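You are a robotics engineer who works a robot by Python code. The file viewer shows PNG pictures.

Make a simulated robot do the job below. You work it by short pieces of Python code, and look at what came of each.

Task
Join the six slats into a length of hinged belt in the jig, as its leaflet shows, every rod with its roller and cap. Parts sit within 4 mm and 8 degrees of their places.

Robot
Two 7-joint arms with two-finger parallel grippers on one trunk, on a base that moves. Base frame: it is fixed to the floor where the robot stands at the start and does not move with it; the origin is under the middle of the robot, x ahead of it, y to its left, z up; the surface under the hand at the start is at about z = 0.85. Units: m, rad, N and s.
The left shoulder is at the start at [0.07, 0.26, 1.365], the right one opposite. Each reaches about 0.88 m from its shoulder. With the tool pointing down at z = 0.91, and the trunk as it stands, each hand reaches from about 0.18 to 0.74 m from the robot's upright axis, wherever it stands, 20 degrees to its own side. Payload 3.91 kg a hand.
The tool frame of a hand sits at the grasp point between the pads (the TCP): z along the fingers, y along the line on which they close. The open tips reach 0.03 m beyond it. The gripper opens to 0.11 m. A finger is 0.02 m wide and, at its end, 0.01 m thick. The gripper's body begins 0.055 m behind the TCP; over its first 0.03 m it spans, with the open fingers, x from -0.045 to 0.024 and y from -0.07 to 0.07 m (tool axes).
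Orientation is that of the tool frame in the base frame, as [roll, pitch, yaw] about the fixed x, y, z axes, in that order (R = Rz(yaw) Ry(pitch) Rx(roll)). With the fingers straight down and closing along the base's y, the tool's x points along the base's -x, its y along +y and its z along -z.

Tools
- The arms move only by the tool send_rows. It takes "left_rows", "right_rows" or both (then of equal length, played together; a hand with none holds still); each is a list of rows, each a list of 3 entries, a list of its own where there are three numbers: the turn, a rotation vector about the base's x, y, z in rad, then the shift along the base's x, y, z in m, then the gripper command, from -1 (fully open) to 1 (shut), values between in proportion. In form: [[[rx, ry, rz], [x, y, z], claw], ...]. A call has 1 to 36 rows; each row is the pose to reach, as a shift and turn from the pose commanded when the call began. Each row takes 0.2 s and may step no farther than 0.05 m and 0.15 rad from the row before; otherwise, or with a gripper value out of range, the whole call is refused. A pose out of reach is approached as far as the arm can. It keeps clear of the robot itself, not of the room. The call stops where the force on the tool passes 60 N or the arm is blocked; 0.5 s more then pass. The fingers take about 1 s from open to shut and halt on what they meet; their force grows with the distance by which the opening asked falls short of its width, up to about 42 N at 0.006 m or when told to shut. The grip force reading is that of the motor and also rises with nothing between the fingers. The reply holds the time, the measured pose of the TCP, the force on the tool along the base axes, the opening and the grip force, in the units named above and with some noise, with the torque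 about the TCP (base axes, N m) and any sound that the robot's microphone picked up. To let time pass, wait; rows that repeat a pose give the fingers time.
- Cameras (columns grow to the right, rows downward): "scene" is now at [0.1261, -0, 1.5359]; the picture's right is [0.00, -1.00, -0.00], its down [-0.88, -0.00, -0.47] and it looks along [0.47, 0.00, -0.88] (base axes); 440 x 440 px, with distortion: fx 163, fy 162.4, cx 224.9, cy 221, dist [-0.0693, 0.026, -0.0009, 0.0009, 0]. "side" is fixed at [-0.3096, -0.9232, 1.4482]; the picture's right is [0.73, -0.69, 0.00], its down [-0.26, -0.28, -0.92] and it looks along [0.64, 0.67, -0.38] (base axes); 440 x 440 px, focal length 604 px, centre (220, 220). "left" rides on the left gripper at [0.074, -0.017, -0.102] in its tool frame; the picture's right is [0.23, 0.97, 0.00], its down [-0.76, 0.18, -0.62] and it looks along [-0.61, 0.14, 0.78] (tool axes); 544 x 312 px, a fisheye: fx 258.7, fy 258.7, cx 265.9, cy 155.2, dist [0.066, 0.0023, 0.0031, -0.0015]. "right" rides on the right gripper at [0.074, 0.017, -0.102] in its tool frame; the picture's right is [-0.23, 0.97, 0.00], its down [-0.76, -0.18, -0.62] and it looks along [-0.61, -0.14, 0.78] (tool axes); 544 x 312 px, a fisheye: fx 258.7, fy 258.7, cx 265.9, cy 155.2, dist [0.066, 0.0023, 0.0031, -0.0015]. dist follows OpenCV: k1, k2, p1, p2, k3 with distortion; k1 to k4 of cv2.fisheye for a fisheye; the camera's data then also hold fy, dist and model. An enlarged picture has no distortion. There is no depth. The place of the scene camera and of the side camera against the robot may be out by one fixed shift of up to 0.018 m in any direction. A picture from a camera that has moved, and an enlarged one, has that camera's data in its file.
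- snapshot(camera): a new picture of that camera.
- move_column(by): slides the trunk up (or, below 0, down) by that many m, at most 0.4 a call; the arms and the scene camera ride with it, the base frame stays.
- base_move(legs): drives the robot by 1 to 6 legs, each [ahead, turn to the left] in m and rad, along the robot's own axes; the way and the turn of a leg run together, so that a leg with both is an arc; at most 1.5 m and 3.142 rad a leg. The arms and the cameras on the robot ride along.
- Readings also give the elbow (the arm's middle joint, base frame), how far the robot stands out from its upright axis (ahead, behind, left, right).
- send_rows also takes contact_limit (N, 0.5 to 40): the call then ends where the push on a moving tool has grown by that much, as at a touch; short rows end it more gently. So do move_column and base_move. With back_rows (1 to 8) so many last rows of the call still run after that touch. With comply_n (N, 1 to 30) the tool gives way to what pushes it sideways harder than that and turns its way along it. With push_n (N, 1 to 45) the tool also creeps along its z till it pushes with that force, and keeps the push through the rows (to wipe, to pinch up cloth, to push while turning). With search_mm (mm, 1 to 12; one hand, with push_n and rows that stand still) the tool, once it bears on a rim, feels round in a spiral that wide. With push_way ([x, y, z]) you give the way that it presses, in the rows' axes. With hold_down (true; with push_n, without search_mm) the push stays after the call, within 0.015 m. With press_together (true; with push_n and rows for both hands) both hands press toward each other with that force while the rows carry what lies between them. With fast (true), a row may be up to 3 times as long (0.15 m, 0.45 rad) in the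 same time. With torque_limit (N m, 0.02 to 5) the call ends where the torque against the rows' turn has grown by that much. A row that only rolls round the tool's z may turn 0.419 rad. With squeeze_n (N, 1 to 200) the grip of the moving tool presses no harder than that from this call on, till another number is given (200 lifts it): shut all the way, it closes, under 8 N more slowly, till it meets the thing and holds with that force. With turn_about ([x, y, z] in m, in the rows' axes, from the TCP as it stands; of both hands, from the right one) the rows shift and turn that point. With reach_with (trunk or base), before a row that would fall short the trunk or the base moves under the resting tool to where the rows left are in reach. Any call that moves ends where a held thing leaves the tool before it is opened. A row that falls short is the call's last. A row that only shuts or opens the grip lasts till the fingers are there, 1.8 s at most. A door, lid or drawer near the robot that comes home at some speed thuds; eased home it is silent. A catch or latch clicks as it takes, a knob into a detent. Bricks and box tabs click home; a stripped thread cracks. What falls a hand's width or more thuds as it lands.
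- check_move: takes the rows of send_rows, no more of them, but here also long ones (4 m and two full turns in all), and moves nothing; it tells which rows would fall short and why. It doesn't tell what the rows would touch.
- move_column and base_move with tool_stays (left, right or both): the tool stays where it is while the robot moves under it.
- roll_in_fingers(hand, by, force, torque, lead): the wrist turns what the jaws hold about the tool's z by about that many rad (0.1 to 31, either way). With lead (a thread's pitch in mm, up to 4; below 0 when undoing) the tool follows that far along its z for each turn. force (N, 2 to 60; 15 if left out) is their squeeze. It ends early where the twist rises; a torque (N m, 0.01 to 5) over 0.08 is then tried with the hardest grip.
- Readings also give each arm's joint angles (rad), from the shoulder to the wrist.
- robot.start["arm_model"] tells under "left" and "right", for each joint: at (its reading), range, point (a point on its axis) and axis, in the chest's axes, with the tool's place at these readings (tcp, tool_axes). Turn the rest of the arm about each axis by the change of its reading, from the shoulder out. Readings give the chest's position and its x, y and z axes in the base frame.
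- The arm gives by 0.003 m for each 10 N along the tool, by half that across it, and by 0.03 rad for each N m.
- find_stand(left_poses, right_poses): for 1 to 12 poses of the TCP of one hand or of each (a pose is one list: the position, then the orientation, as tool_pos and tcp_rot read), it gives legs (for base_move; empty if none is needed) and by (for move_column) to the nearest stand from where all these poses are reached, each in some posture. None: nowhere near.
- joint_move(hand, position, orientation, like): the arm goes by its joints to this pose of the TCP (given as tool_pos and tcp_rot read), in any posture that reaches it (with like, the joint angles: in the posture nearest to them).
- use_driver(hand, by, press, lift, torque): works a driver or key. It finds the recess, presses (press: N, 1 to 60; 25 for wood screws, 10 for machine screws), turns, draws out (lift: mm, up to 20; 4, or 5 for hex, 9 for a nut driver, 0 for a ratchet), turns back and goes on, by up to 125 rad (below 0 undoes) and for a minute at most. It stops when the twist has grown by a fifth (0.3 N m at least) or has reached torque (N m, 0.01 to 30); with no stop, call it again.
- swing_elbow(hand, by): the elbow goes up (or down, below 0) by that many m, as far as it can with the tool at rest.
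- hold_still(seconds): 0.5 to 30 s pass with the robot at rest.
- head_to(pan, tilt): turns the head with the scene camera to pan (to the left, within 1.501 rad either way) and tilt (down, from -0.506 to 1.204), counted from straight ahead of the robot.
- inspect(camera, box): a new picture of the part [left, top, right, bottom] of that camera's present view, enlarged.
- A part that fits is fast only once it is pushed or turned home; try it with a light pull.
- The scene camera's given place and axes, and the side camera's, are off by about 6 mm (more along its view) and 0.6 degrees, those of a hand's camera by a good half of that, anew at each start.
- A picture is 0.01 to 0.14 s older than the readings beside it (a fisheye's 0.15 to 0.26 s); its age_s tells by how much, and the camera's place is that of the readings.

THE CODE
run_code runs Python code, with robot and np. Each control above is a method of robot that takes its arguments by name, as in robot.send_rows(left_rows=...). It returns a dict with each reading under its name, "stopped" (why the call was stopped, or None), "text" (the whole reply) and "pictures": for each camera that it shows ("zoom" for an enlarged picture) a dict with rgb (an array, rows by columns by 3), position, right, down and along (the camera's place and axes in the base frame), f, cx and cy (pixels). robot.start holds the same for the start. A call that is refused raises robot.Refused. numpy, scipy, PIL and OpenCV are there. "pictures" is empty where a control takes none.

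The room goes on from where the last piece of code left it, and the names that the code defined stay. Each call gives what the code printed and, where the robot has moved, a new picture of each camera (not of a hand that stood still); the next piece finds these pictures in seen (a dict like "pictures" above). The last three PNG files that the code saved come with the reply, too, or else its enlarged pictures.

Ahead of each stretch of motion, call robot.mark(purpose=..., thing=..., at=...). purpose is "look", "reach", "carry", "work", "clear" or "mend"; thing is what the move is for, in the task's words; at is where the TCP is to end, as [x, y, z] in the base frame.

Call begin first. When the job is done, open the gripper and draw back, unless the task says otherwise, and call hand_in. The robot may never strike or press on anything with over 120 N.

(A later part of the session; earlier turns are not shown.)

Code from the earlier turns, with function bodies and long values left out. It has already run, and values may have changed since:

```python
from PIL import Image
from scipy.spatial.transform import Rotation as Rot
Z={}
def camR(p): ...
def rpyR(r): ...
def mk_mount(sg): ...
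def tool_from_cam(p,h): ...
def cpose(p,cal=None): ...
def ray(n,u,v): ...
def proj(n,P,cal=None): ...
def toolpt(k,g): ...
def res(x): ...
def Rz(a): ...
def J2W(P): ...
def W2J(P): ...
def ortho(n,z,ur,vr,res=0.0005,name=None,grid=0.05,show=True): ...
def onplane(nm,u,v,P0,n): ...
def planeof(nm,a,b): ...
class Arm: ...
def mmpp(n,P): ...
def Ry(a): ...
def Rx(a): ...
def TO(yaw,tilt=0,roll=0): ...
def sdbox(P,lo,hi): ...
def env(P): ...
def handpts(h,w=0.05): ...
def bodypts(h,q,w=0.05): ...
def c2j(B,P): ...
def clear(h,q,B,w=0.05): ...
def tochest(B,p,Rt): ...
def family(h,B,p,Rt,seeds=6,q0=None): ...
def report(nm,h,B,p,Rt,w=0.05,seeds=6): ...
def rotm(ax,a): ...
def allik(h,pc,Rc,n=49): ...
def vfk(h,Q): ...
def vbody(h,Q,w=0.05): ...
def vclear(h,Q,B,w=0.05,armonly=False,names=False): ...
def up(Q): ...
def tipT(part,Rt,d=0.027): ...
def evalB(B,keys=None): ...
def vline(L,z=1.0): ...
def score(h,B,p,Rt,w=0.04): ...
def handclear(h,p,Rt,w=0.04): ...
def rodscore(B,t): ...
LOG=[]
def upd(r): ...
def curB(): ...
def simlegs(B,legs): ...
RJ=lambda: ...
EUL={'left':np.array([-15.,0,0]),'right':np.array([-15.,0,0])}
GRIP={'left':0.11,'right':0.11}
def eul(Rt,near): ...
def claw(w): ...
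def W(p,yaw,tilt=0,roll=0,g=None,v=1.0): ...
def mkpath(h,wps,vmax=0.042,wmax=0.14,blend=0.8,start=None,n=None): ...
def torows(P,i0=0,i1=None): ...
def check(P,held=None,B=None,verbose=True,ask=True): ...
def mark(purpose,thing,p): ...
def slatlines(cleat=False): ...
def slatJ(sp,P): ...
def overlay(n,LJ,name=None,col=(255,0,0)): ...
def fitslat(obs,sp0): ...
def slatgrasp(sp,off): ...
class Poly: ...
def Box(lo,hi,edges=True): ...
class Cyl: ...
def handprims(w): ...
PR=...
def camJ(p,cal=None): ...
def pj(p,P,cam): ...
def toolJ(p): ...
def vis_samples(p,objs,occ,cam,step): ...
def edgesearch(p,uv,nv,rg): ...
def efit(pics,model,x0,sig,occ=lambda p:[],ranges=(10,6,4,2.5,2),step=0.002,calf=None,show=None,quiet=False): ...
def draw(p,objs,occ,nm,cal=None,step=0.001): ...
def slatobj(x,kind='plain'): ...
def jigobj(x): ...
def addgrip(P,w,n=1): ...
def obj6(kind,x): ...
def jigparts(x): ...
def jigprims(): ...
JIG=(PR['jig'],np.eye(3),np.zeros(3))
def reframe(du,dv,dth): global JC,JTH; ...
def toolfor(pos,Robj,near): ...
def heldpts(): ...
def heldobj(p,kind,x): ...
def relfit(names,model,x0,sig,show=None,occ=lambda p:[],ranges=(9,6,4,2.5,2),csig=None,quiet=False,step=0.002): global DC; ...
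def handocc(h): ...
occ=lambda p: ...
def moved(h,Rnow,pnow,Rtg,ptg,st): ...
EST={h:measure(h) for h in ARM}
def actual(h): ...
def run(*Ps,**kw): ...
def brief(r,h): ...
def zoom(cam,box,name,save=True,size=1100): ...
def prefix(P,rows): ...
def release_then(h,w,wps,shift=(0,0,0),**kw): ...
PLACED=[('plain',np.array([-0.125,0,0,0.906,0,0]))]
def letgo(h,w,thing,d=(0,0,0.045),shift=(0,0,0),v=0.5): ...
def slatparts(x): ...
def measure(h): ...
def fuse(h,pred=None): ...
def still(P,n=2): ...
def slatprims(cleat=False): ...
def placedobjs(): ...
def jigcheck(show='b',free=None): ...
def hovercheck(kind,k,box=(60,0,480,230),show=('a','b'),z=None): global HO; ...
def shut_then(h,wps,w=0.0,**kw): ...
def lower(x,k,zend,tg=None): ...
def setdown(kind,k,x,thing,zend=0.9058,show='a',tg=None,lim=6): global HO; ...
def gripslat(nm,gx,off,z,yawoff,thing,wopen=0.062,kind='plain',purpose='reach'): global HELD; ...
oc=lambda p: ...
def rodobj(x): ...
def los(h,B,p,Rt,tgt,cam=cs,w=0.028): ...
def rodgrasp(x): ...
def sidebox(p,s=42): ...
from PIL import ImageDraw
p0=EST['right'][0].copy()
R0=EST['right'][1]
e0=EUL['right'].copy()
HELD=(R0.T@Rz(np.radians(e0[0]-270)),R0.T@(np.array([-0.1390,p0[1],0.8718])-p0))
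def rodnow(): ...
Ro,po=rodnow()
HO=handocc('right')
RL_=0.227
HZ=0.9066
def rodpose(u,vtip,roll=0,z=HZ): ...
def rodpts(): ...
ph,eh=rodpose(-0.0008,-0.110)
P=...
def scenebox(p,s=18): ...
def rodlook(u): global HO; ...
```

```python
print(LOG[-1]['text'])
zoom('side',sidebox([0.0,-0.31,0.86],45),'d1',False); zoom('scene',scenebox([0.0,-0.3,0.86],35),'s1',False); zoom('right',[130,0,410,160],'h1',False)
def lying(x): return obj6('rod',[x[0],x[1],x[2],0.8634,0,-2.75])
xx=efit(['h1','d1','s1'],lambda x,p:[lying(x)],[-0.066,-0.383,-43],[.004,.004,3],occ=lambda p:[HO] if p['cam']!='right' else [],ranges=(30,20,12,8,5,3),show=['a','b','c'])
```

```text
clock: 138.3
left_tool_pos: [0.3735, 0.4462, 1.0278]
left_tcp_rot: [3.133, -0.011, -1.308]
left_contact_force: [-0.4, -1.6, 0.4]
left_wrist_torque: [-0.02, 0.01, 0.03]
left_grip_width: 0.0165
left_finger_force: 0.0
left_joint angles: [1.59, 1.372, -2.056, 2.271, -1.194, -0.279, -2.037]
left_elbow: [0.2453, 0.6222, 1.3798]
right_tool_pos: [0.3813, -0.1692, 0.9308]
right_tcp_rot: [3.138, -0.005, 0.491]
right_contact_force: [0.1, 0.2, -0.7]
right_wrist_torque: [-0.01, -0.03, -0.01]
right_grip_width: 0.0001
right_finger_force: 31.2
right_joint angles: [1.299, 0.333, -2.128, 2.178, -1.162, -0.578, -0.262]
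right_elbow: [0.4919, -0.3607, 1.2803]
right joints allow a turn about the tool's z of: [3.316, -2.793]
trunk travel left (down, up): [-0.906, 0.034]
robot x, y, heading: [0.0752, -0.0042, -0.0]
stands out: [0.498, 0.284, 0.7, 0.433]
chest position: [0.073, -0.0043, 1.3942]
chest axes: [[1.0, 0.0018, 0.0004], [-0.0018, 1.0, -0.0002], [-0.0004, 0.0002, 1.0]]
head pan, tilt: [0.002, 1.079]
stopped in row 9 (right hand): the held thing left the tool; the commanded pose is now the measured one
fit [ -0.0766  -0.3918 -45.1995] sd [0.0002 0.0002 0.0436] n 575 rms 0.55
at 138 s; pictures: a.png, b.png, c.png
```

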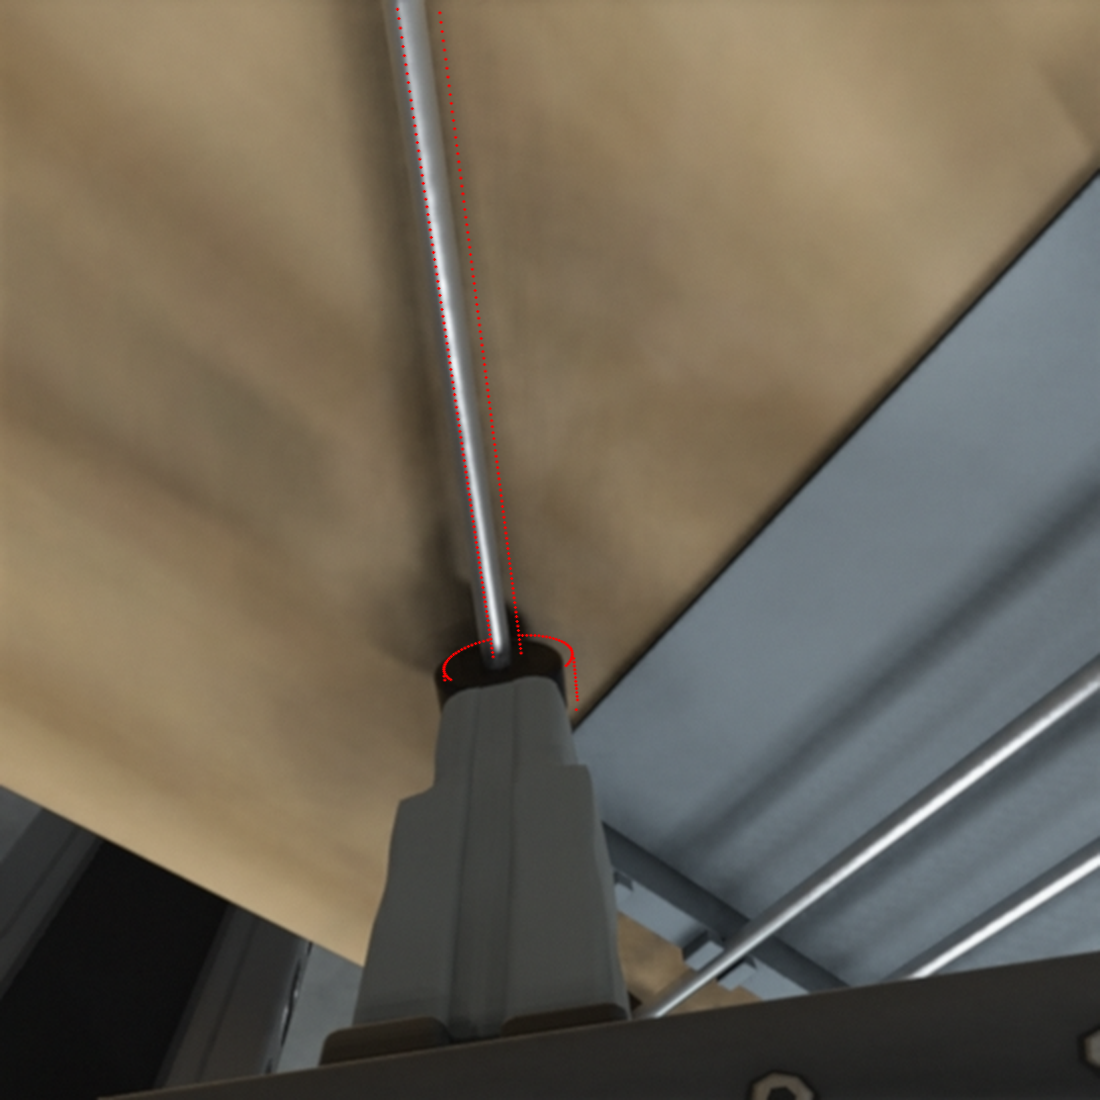

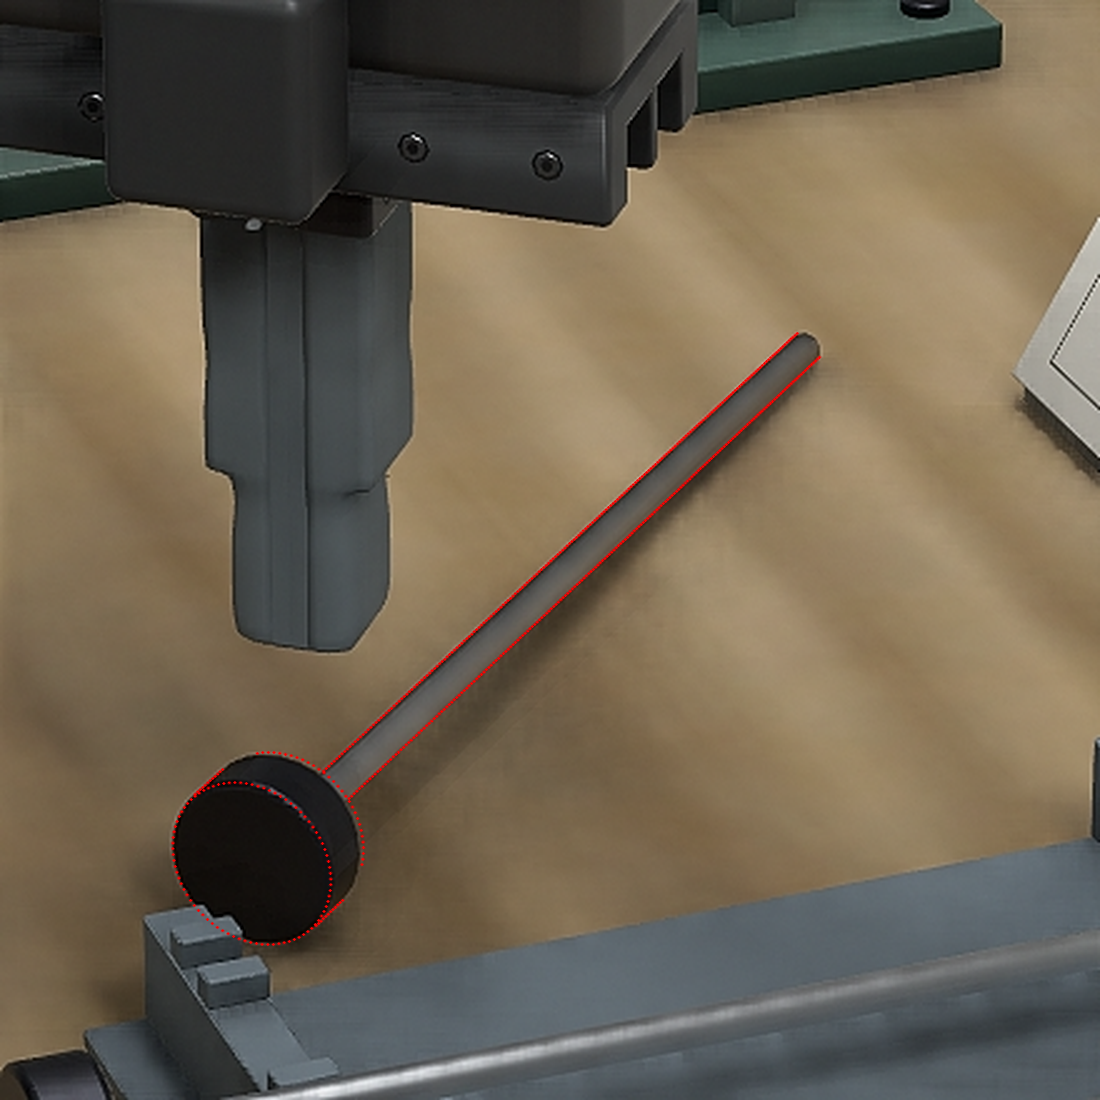

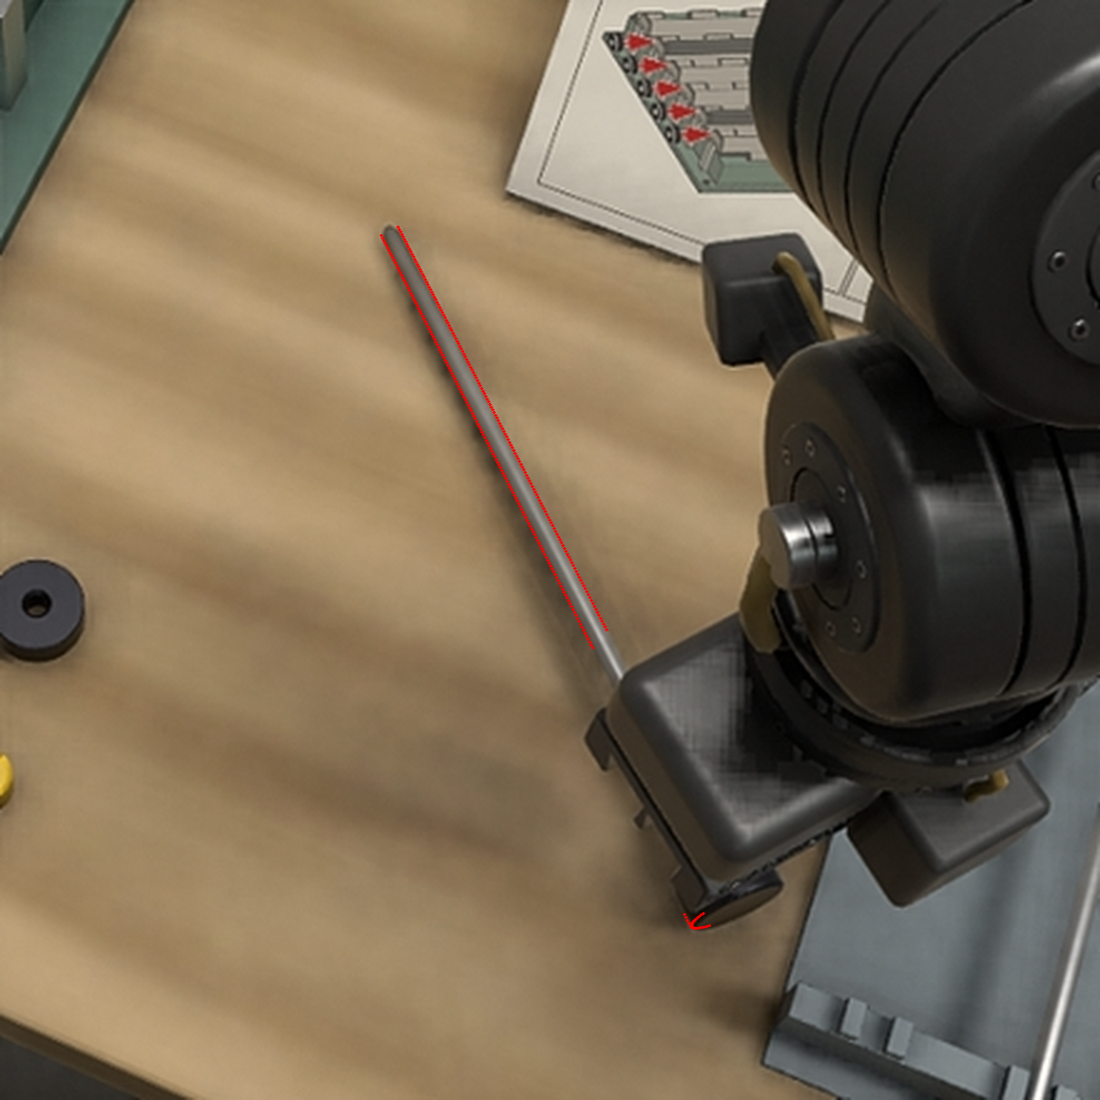

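```python
for i,r in enumerate(LOG):
    if r.get('stopped') and 'left the tool' in r['stopped']:
        h='left' if '(left hand)' in r['stopped'] else 'right'
        print('---',r['stopped'][:40])
        for q in LOG[i-2:i+1]: print(q['clock'],np.round(W2J(q[h+'_tool_pos']),4),np.round(np.degrees(q[h+'_tcp_rot']),1),q[h+'_grip_width'],q[h+'_finger_force'],q[h+'_contact_force'])
xh=efit(['h1'],lambda x,p:[lying(x)],[-0.0782,-0.3905,-44.9],[.003,.003,.5],ranges=(8,5,3),show=['a'])
```

```text
--- stopped in row 8 (left hand): the held t
41.5 [0.1209 0.341  0.9273] [-180.    -0.3   64.2] 0.0397 0.1 [-0.2, 0.2, -0.6]
43.4 [0.1256 0.3394 0.894 ] [-179.6    0.3   64.5] 0.0138 42.0 [-0.2, -0.3, 0.0]
45.4 [0.0753 0.2564 0.9933] [179.6  -0.2  65. ] 0.0 32.4 [0.1, 0.1, -0.2]
--- stopped in row 10 (left hand): the held 
63.3 [0.2747 0.1189 0.9253] [179.8  -0.1  52.8] 0.0694 0.1 [0.2, -0.4, -0.8]
65.7 [0.2772 0.118  0.881 ] [-179.6   -0.1   53.3] 0.0486 41.9 [-1.0, 0.2, -0.3]
68.1 [0.2141 0.0791 0.9724] [179.6  -0.3  57. ] 0.0 31.9 [0.2, -1.3, -0.4]
--- stopped in row 12 (left hand): the held 
85.1 [-0.0565  0.4172  0.9214] [-179.5    0.1  -14.6] 0.0621 0.0 [0.2, 0.5, -0.6]
88.1 [-0.0508  0.4211  0.8824] [180.    0.  -15.1] 0.0488 41.4 [0.0, 0.1, -0.6]
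90.8 [0.0468 0.3161 0.9406] [179.7  -0.3  22.2] 0.0001 31.9 [0.2, 0.2, 1.1]
--- stopped in row 9 (right hand): the held 
133.6 [-0.1473 -0.4397  0.8942] [179.9   0.  -23.2] 0.0333 0.1 [0.1, 0.2, 0.4]
136.2 [-0.1477 -0.4278  0.9197] [-179.9    0.4  -19.1] 0.0265 42.0 [-0.2, 0.2, -0.4]
138.3 [-0.0727 -0.3905  0.9308] [179.8  -0.3  28.1] 0.0001 31.2 [0.1, 0.2, -0.7]
fit [ -0.0791  -0.391  -45.2802] sd [0.0002 0.0002 0.1193] n 127 rms 0.22
at 138 s; pictures: a.png
```

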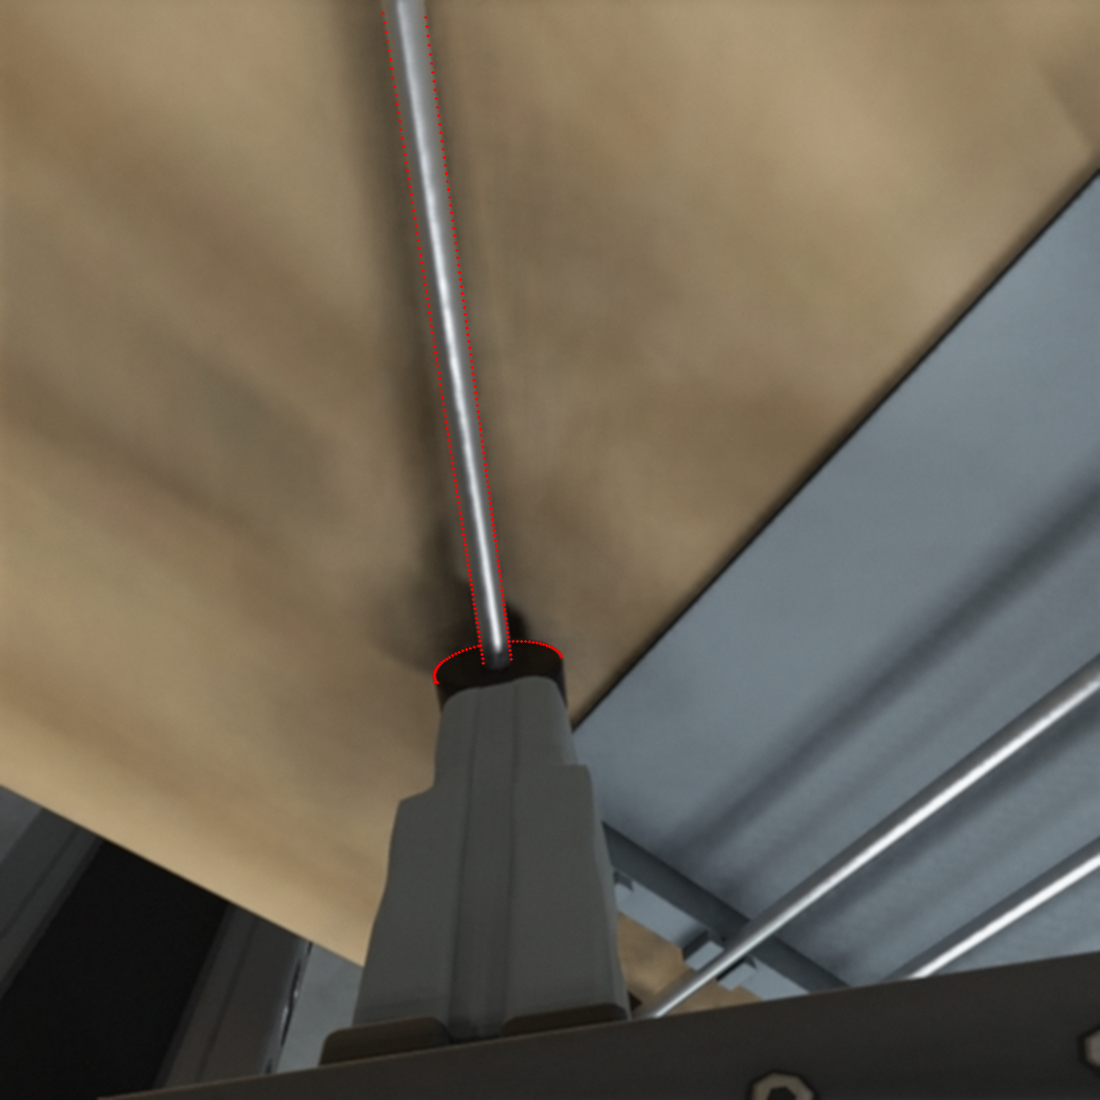

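```python
GRIP['right']=0.0
_,Ro,po=lying(xh); H0=np.array([[0,1,0],[1,0,0],[0,0,-1.]]); Rt=Ro@H0.T; g=po-Rt@np.array([0.0085,0,0.0215]); eg=eul(Rt,[225,0,0]); print(g,eg)
P=still(mkpath('right',[W(g+[0,0,0.036],*eg,g=0.036,v=0.2),W(g+[0,0,0.03],*eg,v=0.2),W(g,*eg,v=0.2)],blend=0.3),1)
print(np.round(P['Y'],3))
mark('mend','rod 1',g); r=run(P,contact_limit=8)
zoom('right',[150,0,380,200],'h1',False); xh=efit(['h1'],lambda x,p:[lying(x)],xh,[.002,.002,.5],ranges=(8,5,3),show=['a']); print(np.round(EST['right'][1].T@(lying(xh)[2]-EST['right'][0]),4))
```

```text
[-0.0844 -0.3963  0.8853] [224.7198  -2.75     0.    ]
[[ -0.075  -0.392   0.929 229.937  -0.232   0.171   0.006]
 [ -0.078  -0.393   0.926 228.026  -1.155   0.108   0.017]
 [ -0.082  -0.395   0.923 226.107  -2.08    0.045   0.028]
 [ -0.084  -0.396   0.919 224.786  -2.718   0.002   0.036]
 [ -0.084  -0.396   0.912 224.72   -2.75    0.      0.036]
 [ -0.084  -0.396   0.904 224.72   -2.75    0.      0.036]
 [ -0.084  -0.396   0.897 224.72   -2.75    0.      0.036]
 [ -0.084  -0.396   0.889 224.72   -2.75    0.      0.036]
 [ -0.084  -0.396   0.885 224.72   -2.75    0.      0.036]
 [ -0.084  -0.396   0.885 224.72   -2.75    0.      0.036]]
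 t=140.9 stop: None F [-0.2  0.1  0.2] T [ 0.01 -0.02  0.  ] w 0.0357 gf 0.0 q [ 1.19  0.34 -2.14  2.05 -1.1  -0.58 -0.28] elb [ 0.092 -0.533  1.244] zc 1.3943 []
  at [-0.0846 -0.3974  0.8851] [224.48  -2.69   0.03] innov [-0.2 -1.1 -0.2  0.  -0.1 -0.2] to go mm [0.2 1.1 0.2]
fit [ -0.0787  -0.3911 -45.0918] sd [0.0001 0.0001 0.1949] n 137 rms 0.43
[ 0.0097 -0.0004  0.0213]
at 141 s; pictures: scene, right, side, a.png
```

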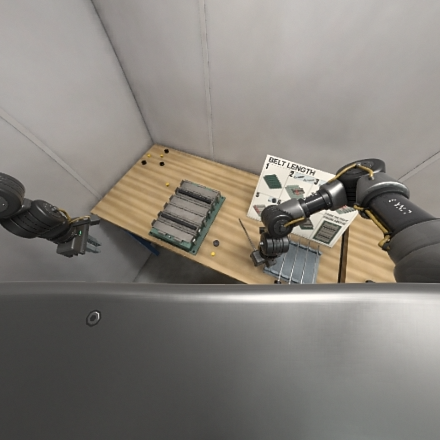

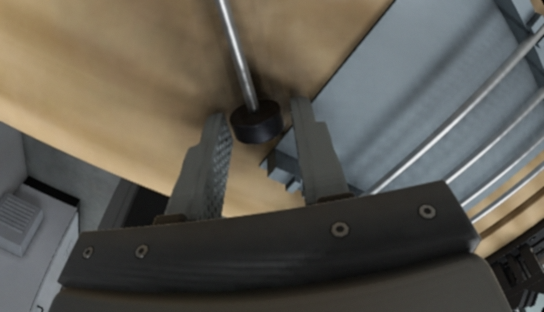

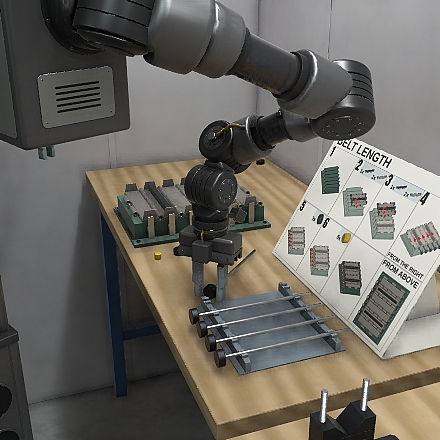

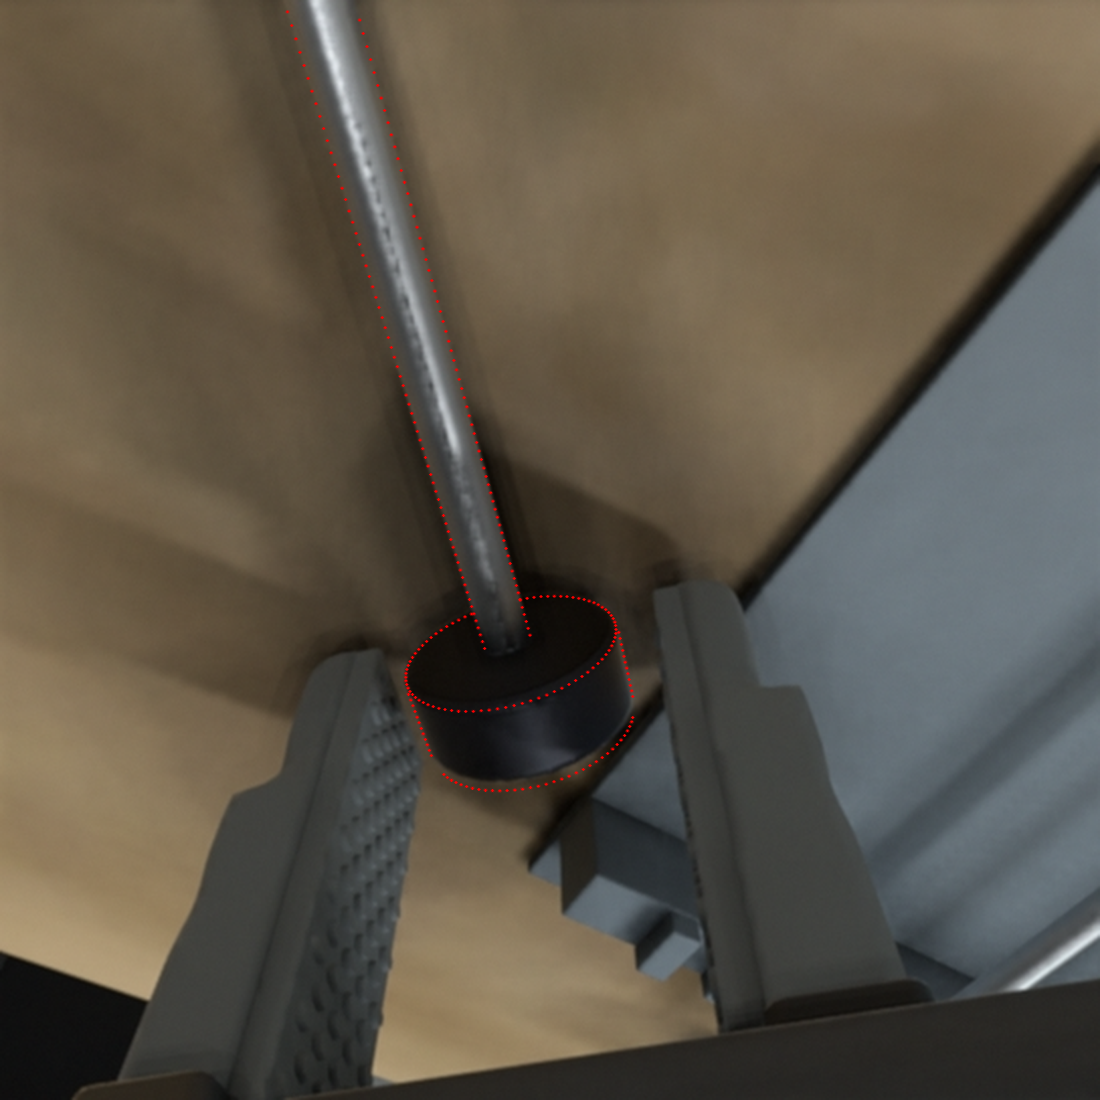

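```python
p0=EST['right'][0].copy(); R0=EST['right'][1]; e0=EUL['right'].copy()
HELD=(H0.copy(),np.array([0.0100,0,0.0213]))
ph,eh=rodpose(-0.0008,-0.110); print(ph,eh)
P=still(shut_then('right',[W(p0+[0,0,0.015],e0[0],-1.5,0,v=0.2),W(p0+[0.01,0.008,0.04],e0[0]+6,v=0.35),W(ph+[-0.006,-0.010,0.002],eh[0]-4,eh[1],eh[2],v=0.6),W(ph,*eh,v=0.25)],blend=0.6))
mark('mend','rod 1',ph); r=run(P)
if not r['stopped']: rodlook(0)
```

```text
[-0.0008 -0.347   0.9279] [270.   0.   0.]
 t=144.4 stop: None F [-0.2  0.3 -0.6] T [-0.06  0.01  0.02] w 0.0265 gf 41.7 q [ 1.37  0.33 -2.1   1.91 -1.06 -0.37 -1.21] elb [ 0.111 -0.521  1.308] zc 1.3971 []
  at [ 0.0007 -0.346   0.9282] [270.15  -0.29  -0.09] innov [ 1.5  1.   0.3 -0.3  0.1  0.1] to go mm [-1.5 -1.  -0.3]
pred tip [ 0.0001 -0.1091  0.9057] head [ 0.0006 -0.3361  0.9069]
at 144 s; pictures: scene, right, side, a.png, b.png, c.png
```

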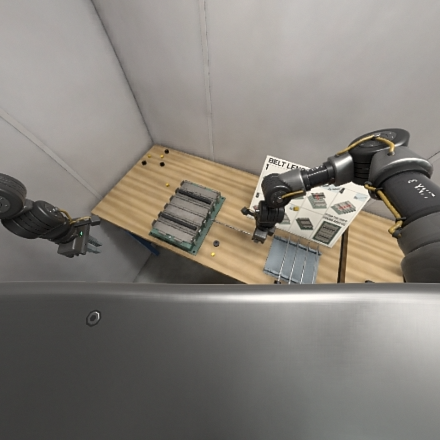

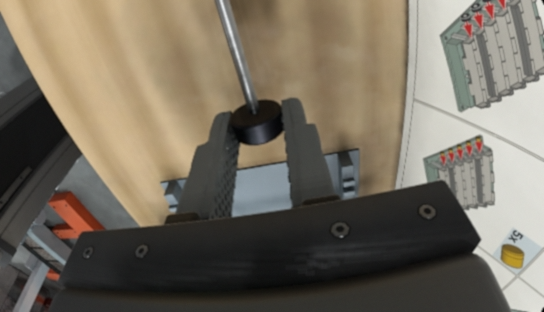

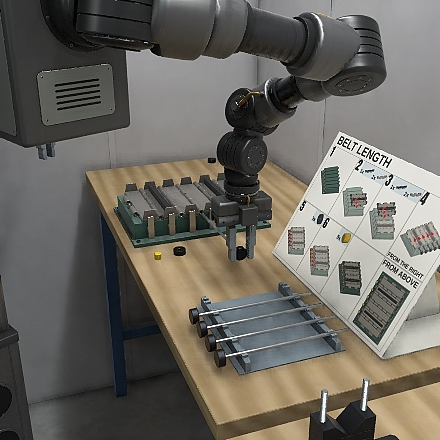

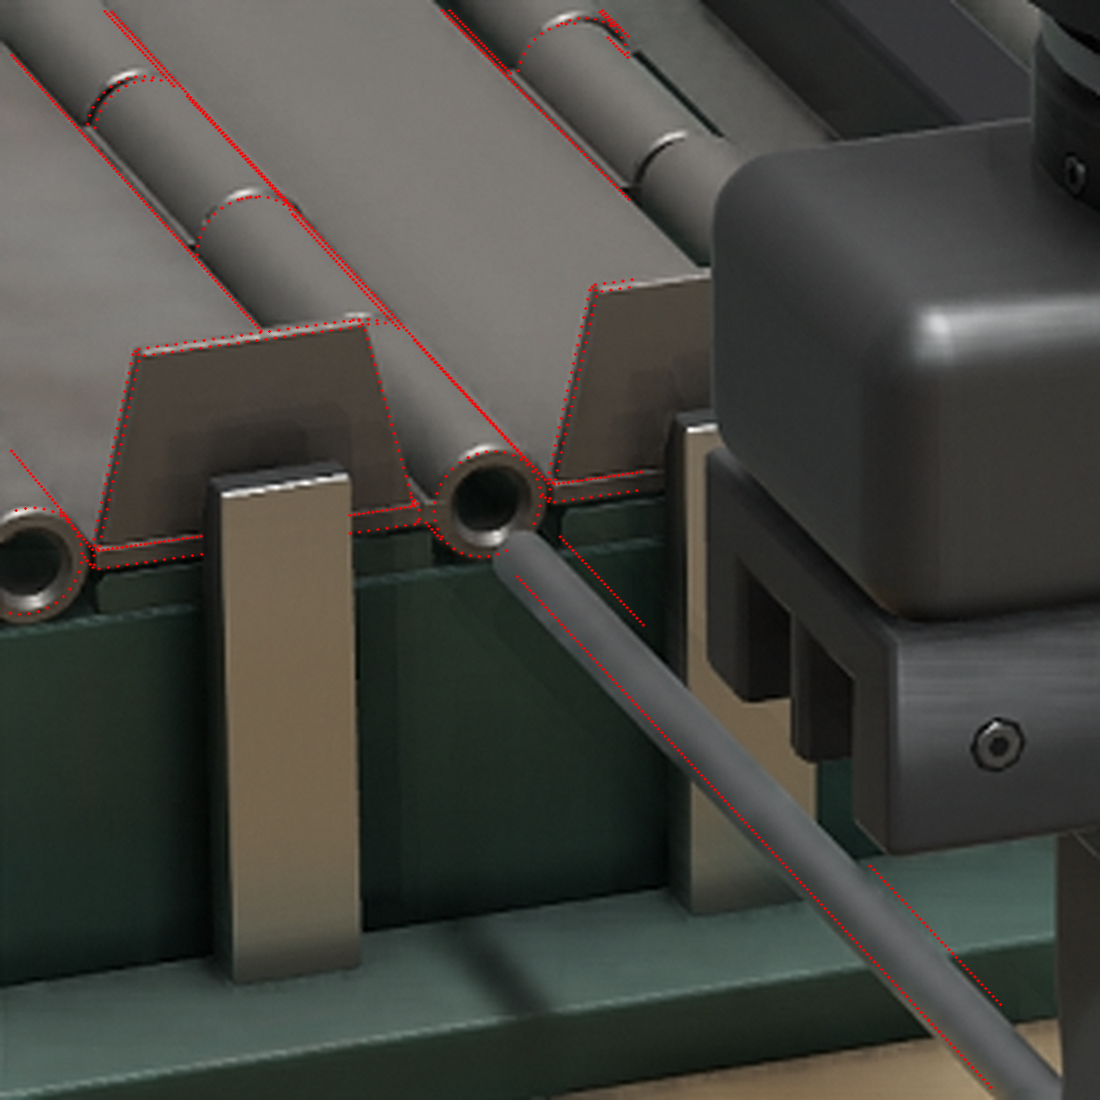

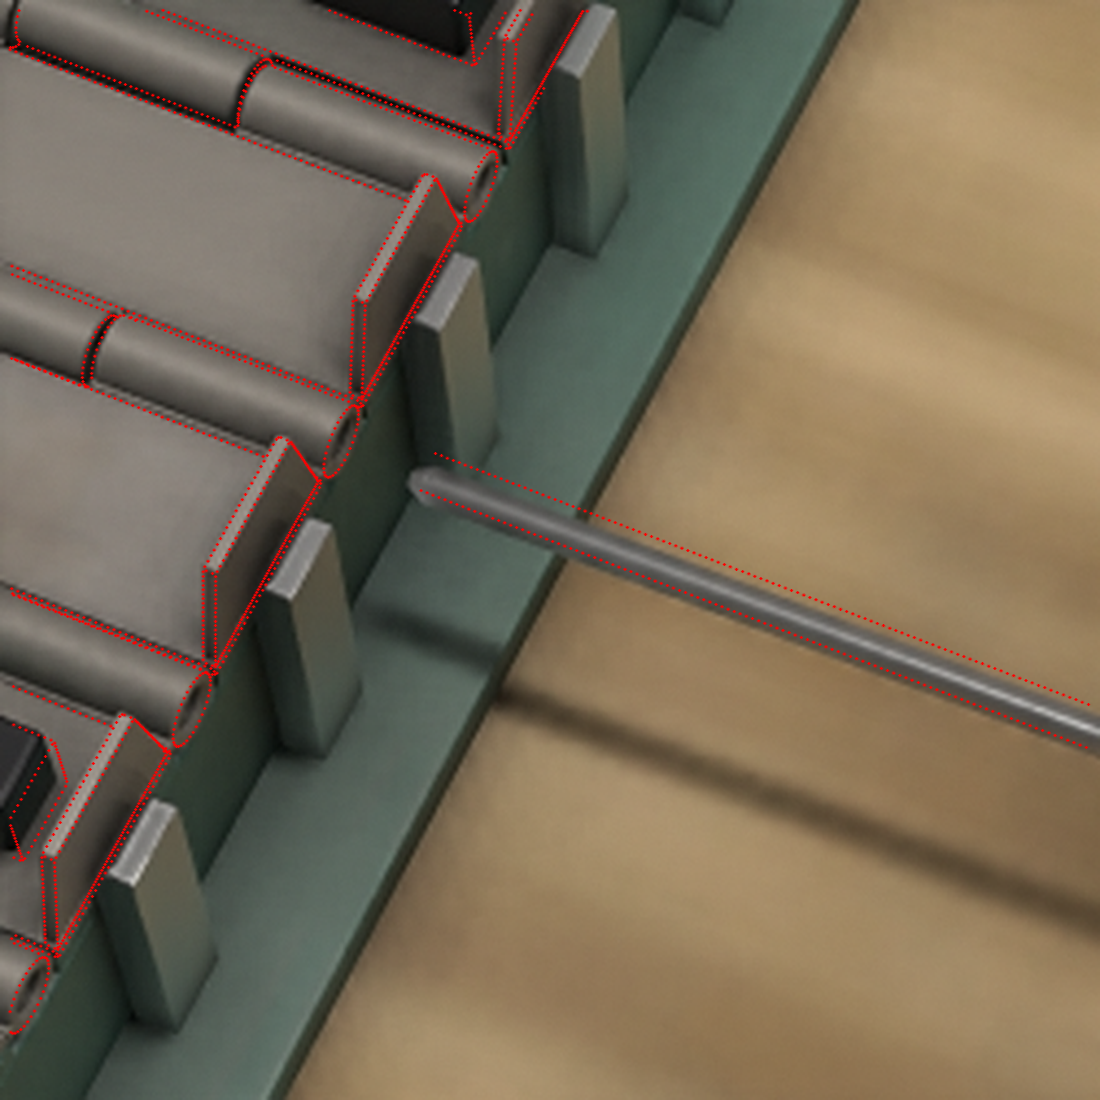

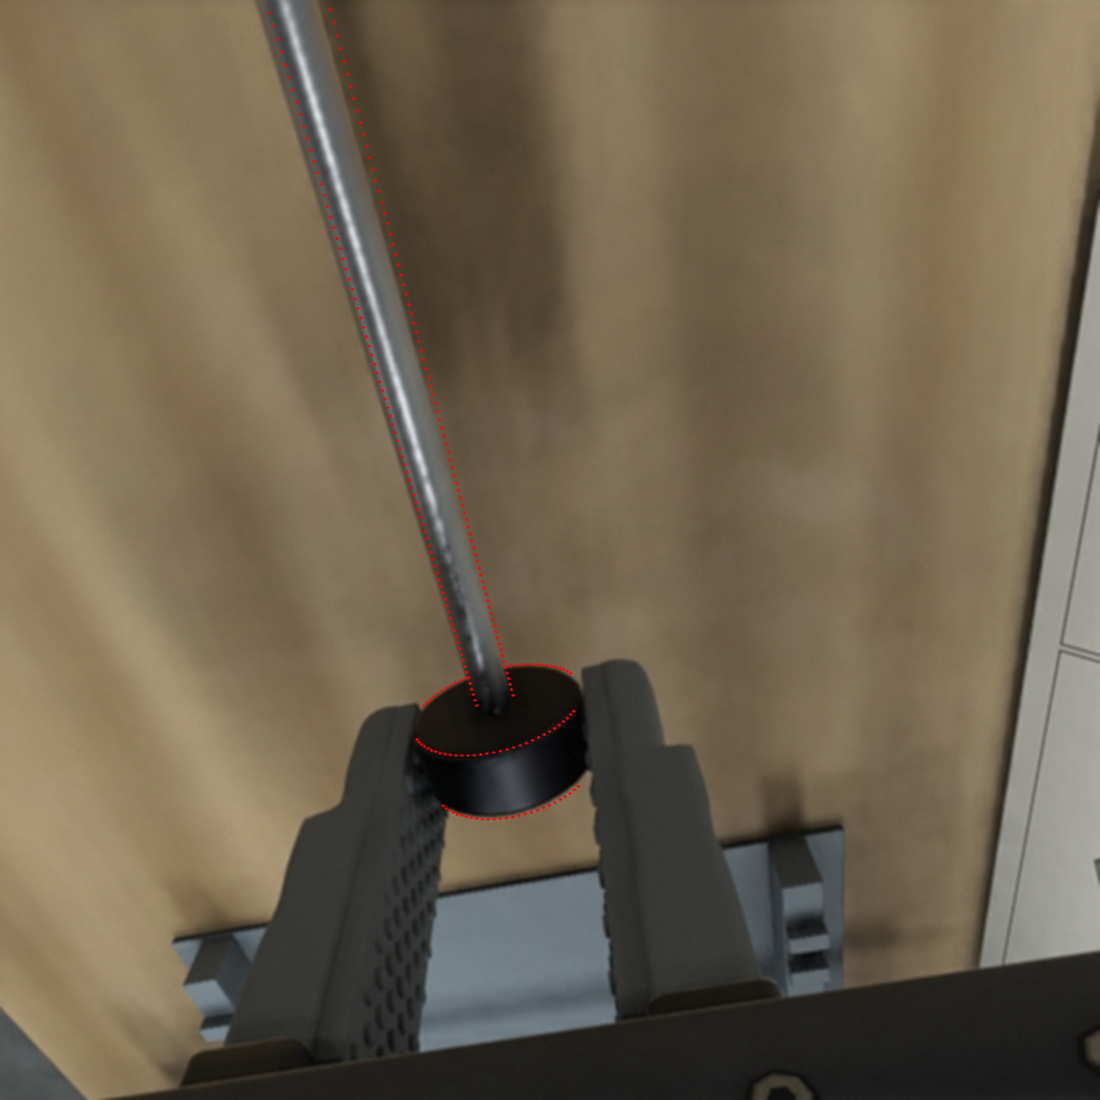

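```python
zoom('side',sidebox([0.083,-0.6172,0.872],8),'t',False)
im=Image.fromarray(Z['t']['rgb']).resize((1100,1100),Image.LANCZOS); d=ImageDraw.Draw(im)
for uu in np.arange(0.080,0.0921,0.002):
    d.line([tuple(proj('t',J2W([uu,-0.6172,z]))) for z in(0.866,0.868)],fill=(255,0,0)); d.text(tuple(proj('t',J2W([uu,-0.6172,0.8655]))),'%.0f'%(uu*1e3),fill=(255,0,0))
im.save('a.png')
zoom('scene',scenebox([0,-0.108,0.906],7),'t2',False); Image.fromarray(Z['t2']['rgb']).resize((1100,1100),Image.LANCZOS).save('b.png')
print(Z['t2']['rgb'].shape,Z['s1']['rgb'].shape)
```

```text
(440, 440, 3) (440, 440, 3)
at 144 s; pictures: a.png, b.png
```

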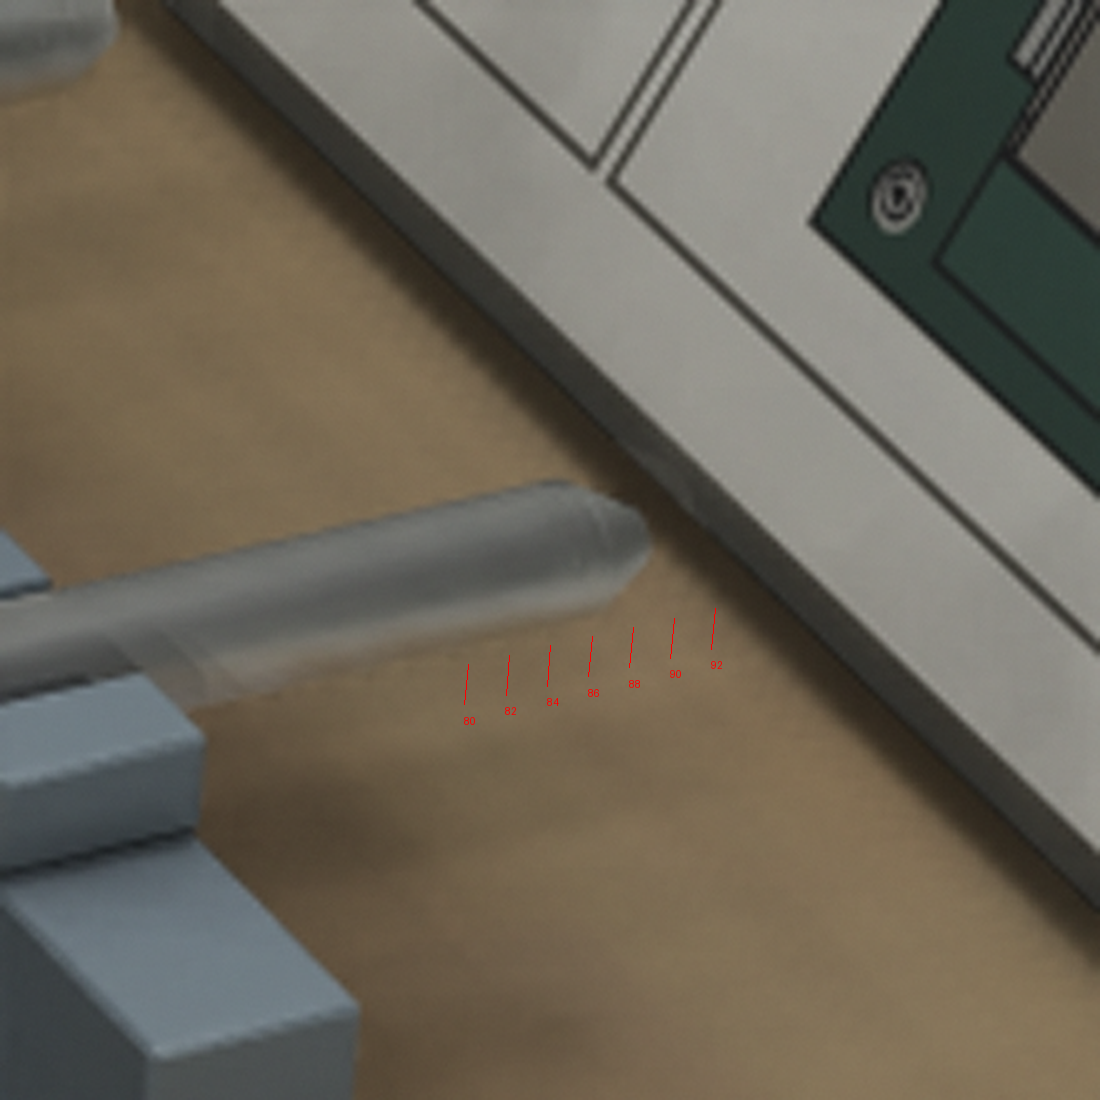

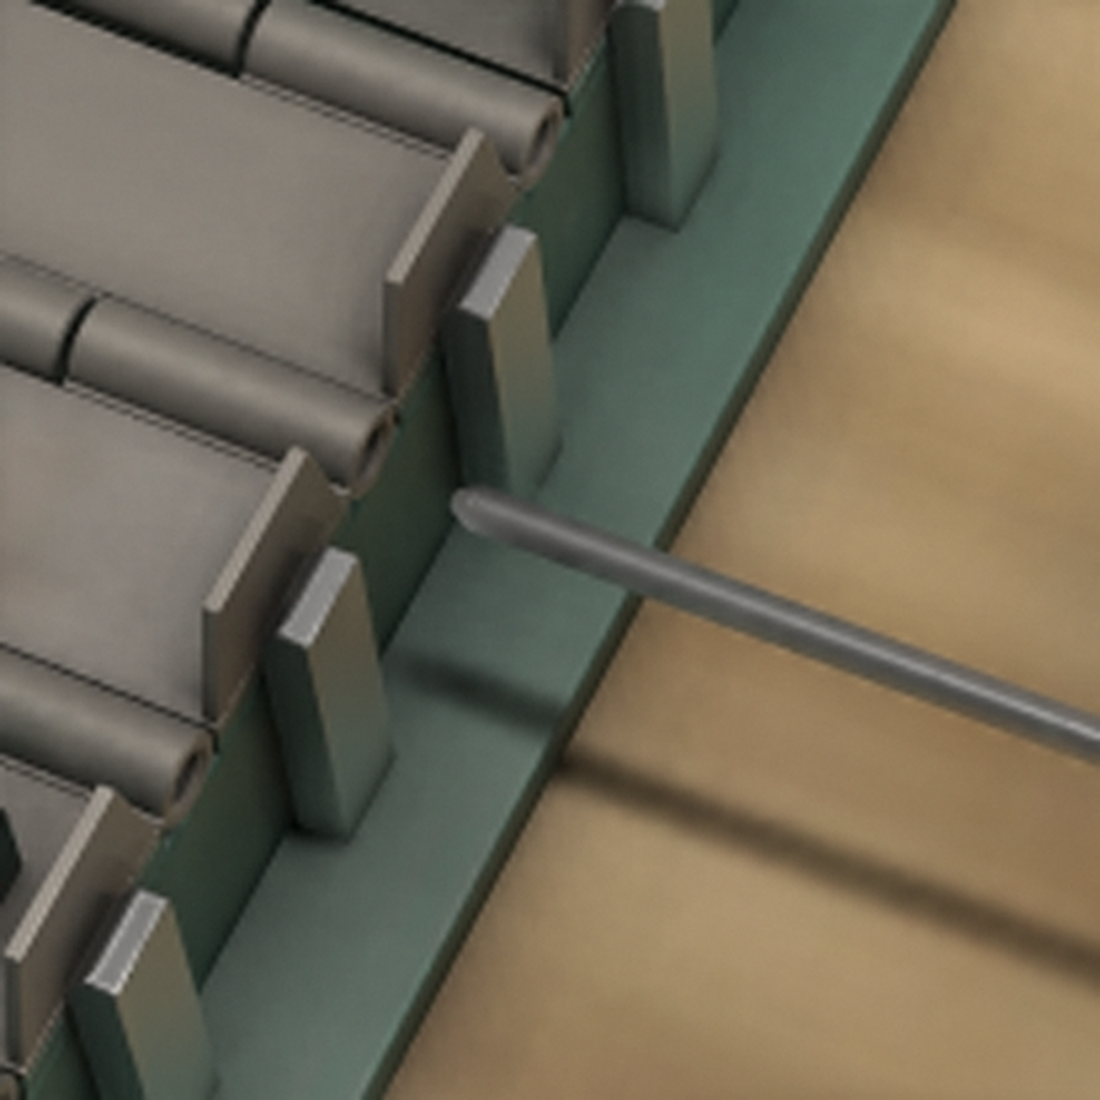

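```python
RL_=0.226
PR['rod']=[Cyl((0,-0.0056,0),1,0.0137,0.0056,[(-0.0056,0.0134),(0.0056,0.0134)]),Cyl((0,0.1115,0),1,0.003,0.1115,[(0.1115,0.003)]),Cyl((0,0.2252,0),1,0.0014,0.0008,[(0.0008,0.0013)],sil=False)]
def rodx(x):
    Ro=Rot.from_euler('ZX',[x[3],x[4]],degrees=True).as_matrix(); return (PR['rod'],Ro,np.array(x[:3])-Ro@[0,RL_,0])
def rodfit(u,show=('a',None,'b',None,None),dx=(0,0,0),near=True):
    global HO
    Ro,po=rodnow(); HO=handocc('right'); tip=po+Ro@[0,RL_,0]; a=Ro[:,1]; x0=np.r_[tip,np.degrees(np.arctan2(-a[0],a[1])),np.degrees(np.arcsin(a[2]))]; print('pred',x0)
    zoom('side',sidebox([u,-0.115,0.906],24),'d1',False); zoom('side',sidebox(po+[0,0.02,0],24),'d2',False)
    zoom('scene',scenebox([u,-0.12,0.906],16),'s1',False); zoom('scene',scenebox([u,-0.25,0.906],22),'s2',False); zoom('right',[130,0,410,160],'h1',False)
    nb=[obj6(k,a_) for k,a_ in PLACED if abs(a_[0]-u)<0.08]; ot=[obj6(k,a_) for k,a_ in PLACED if abs(a_[0]-u)>=0.08]
    x=relfit(['d1','d2','s1','s2','h1'],lambda x,p:[rodx(x)]+(nb+[JIG] if p['cam']!='right' else []),x0+np.r_[dx,0,0],[.003,.002,.003,.7,.7],occ=lambda p:[HO]+ot+INRODS if p['cam']!='right' else [],show=list(show),ranges=(10,7,4,2.5,2),step=0.0012,csig={'scene':[.002]*3+[.002]*3,'right':[.0015]*3+[.002]*3})
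    print('head',rodx(x)[2],'pred',po); return x
INRODS=[]
x=rodfit(0,dx=(-0.002,0,0),show=('a','c','b',None,None))
```

```text
pred [ 0.0001 -0.1101  0.9057  0.1452 -0.2865]
rel [-0.002  -0.1112  0.9058  0.6256 -0.2708] dcam {'right': [0.2, 0.3, 1.1, -0.5, -0.4, 0.8], 'scene': [-0.0, 0.5, 1.7, 0.6, -0.5, -0.2], 'side': [-0.5, 0.1, -0.2, 0.0, 0.3, 0.1]}
head [ 0.0004 -0.3371  0.9069] pred [ 0.0006 -0.3361  0.9069]
at 144 s; pictures: a.png, c.png, b.png
```

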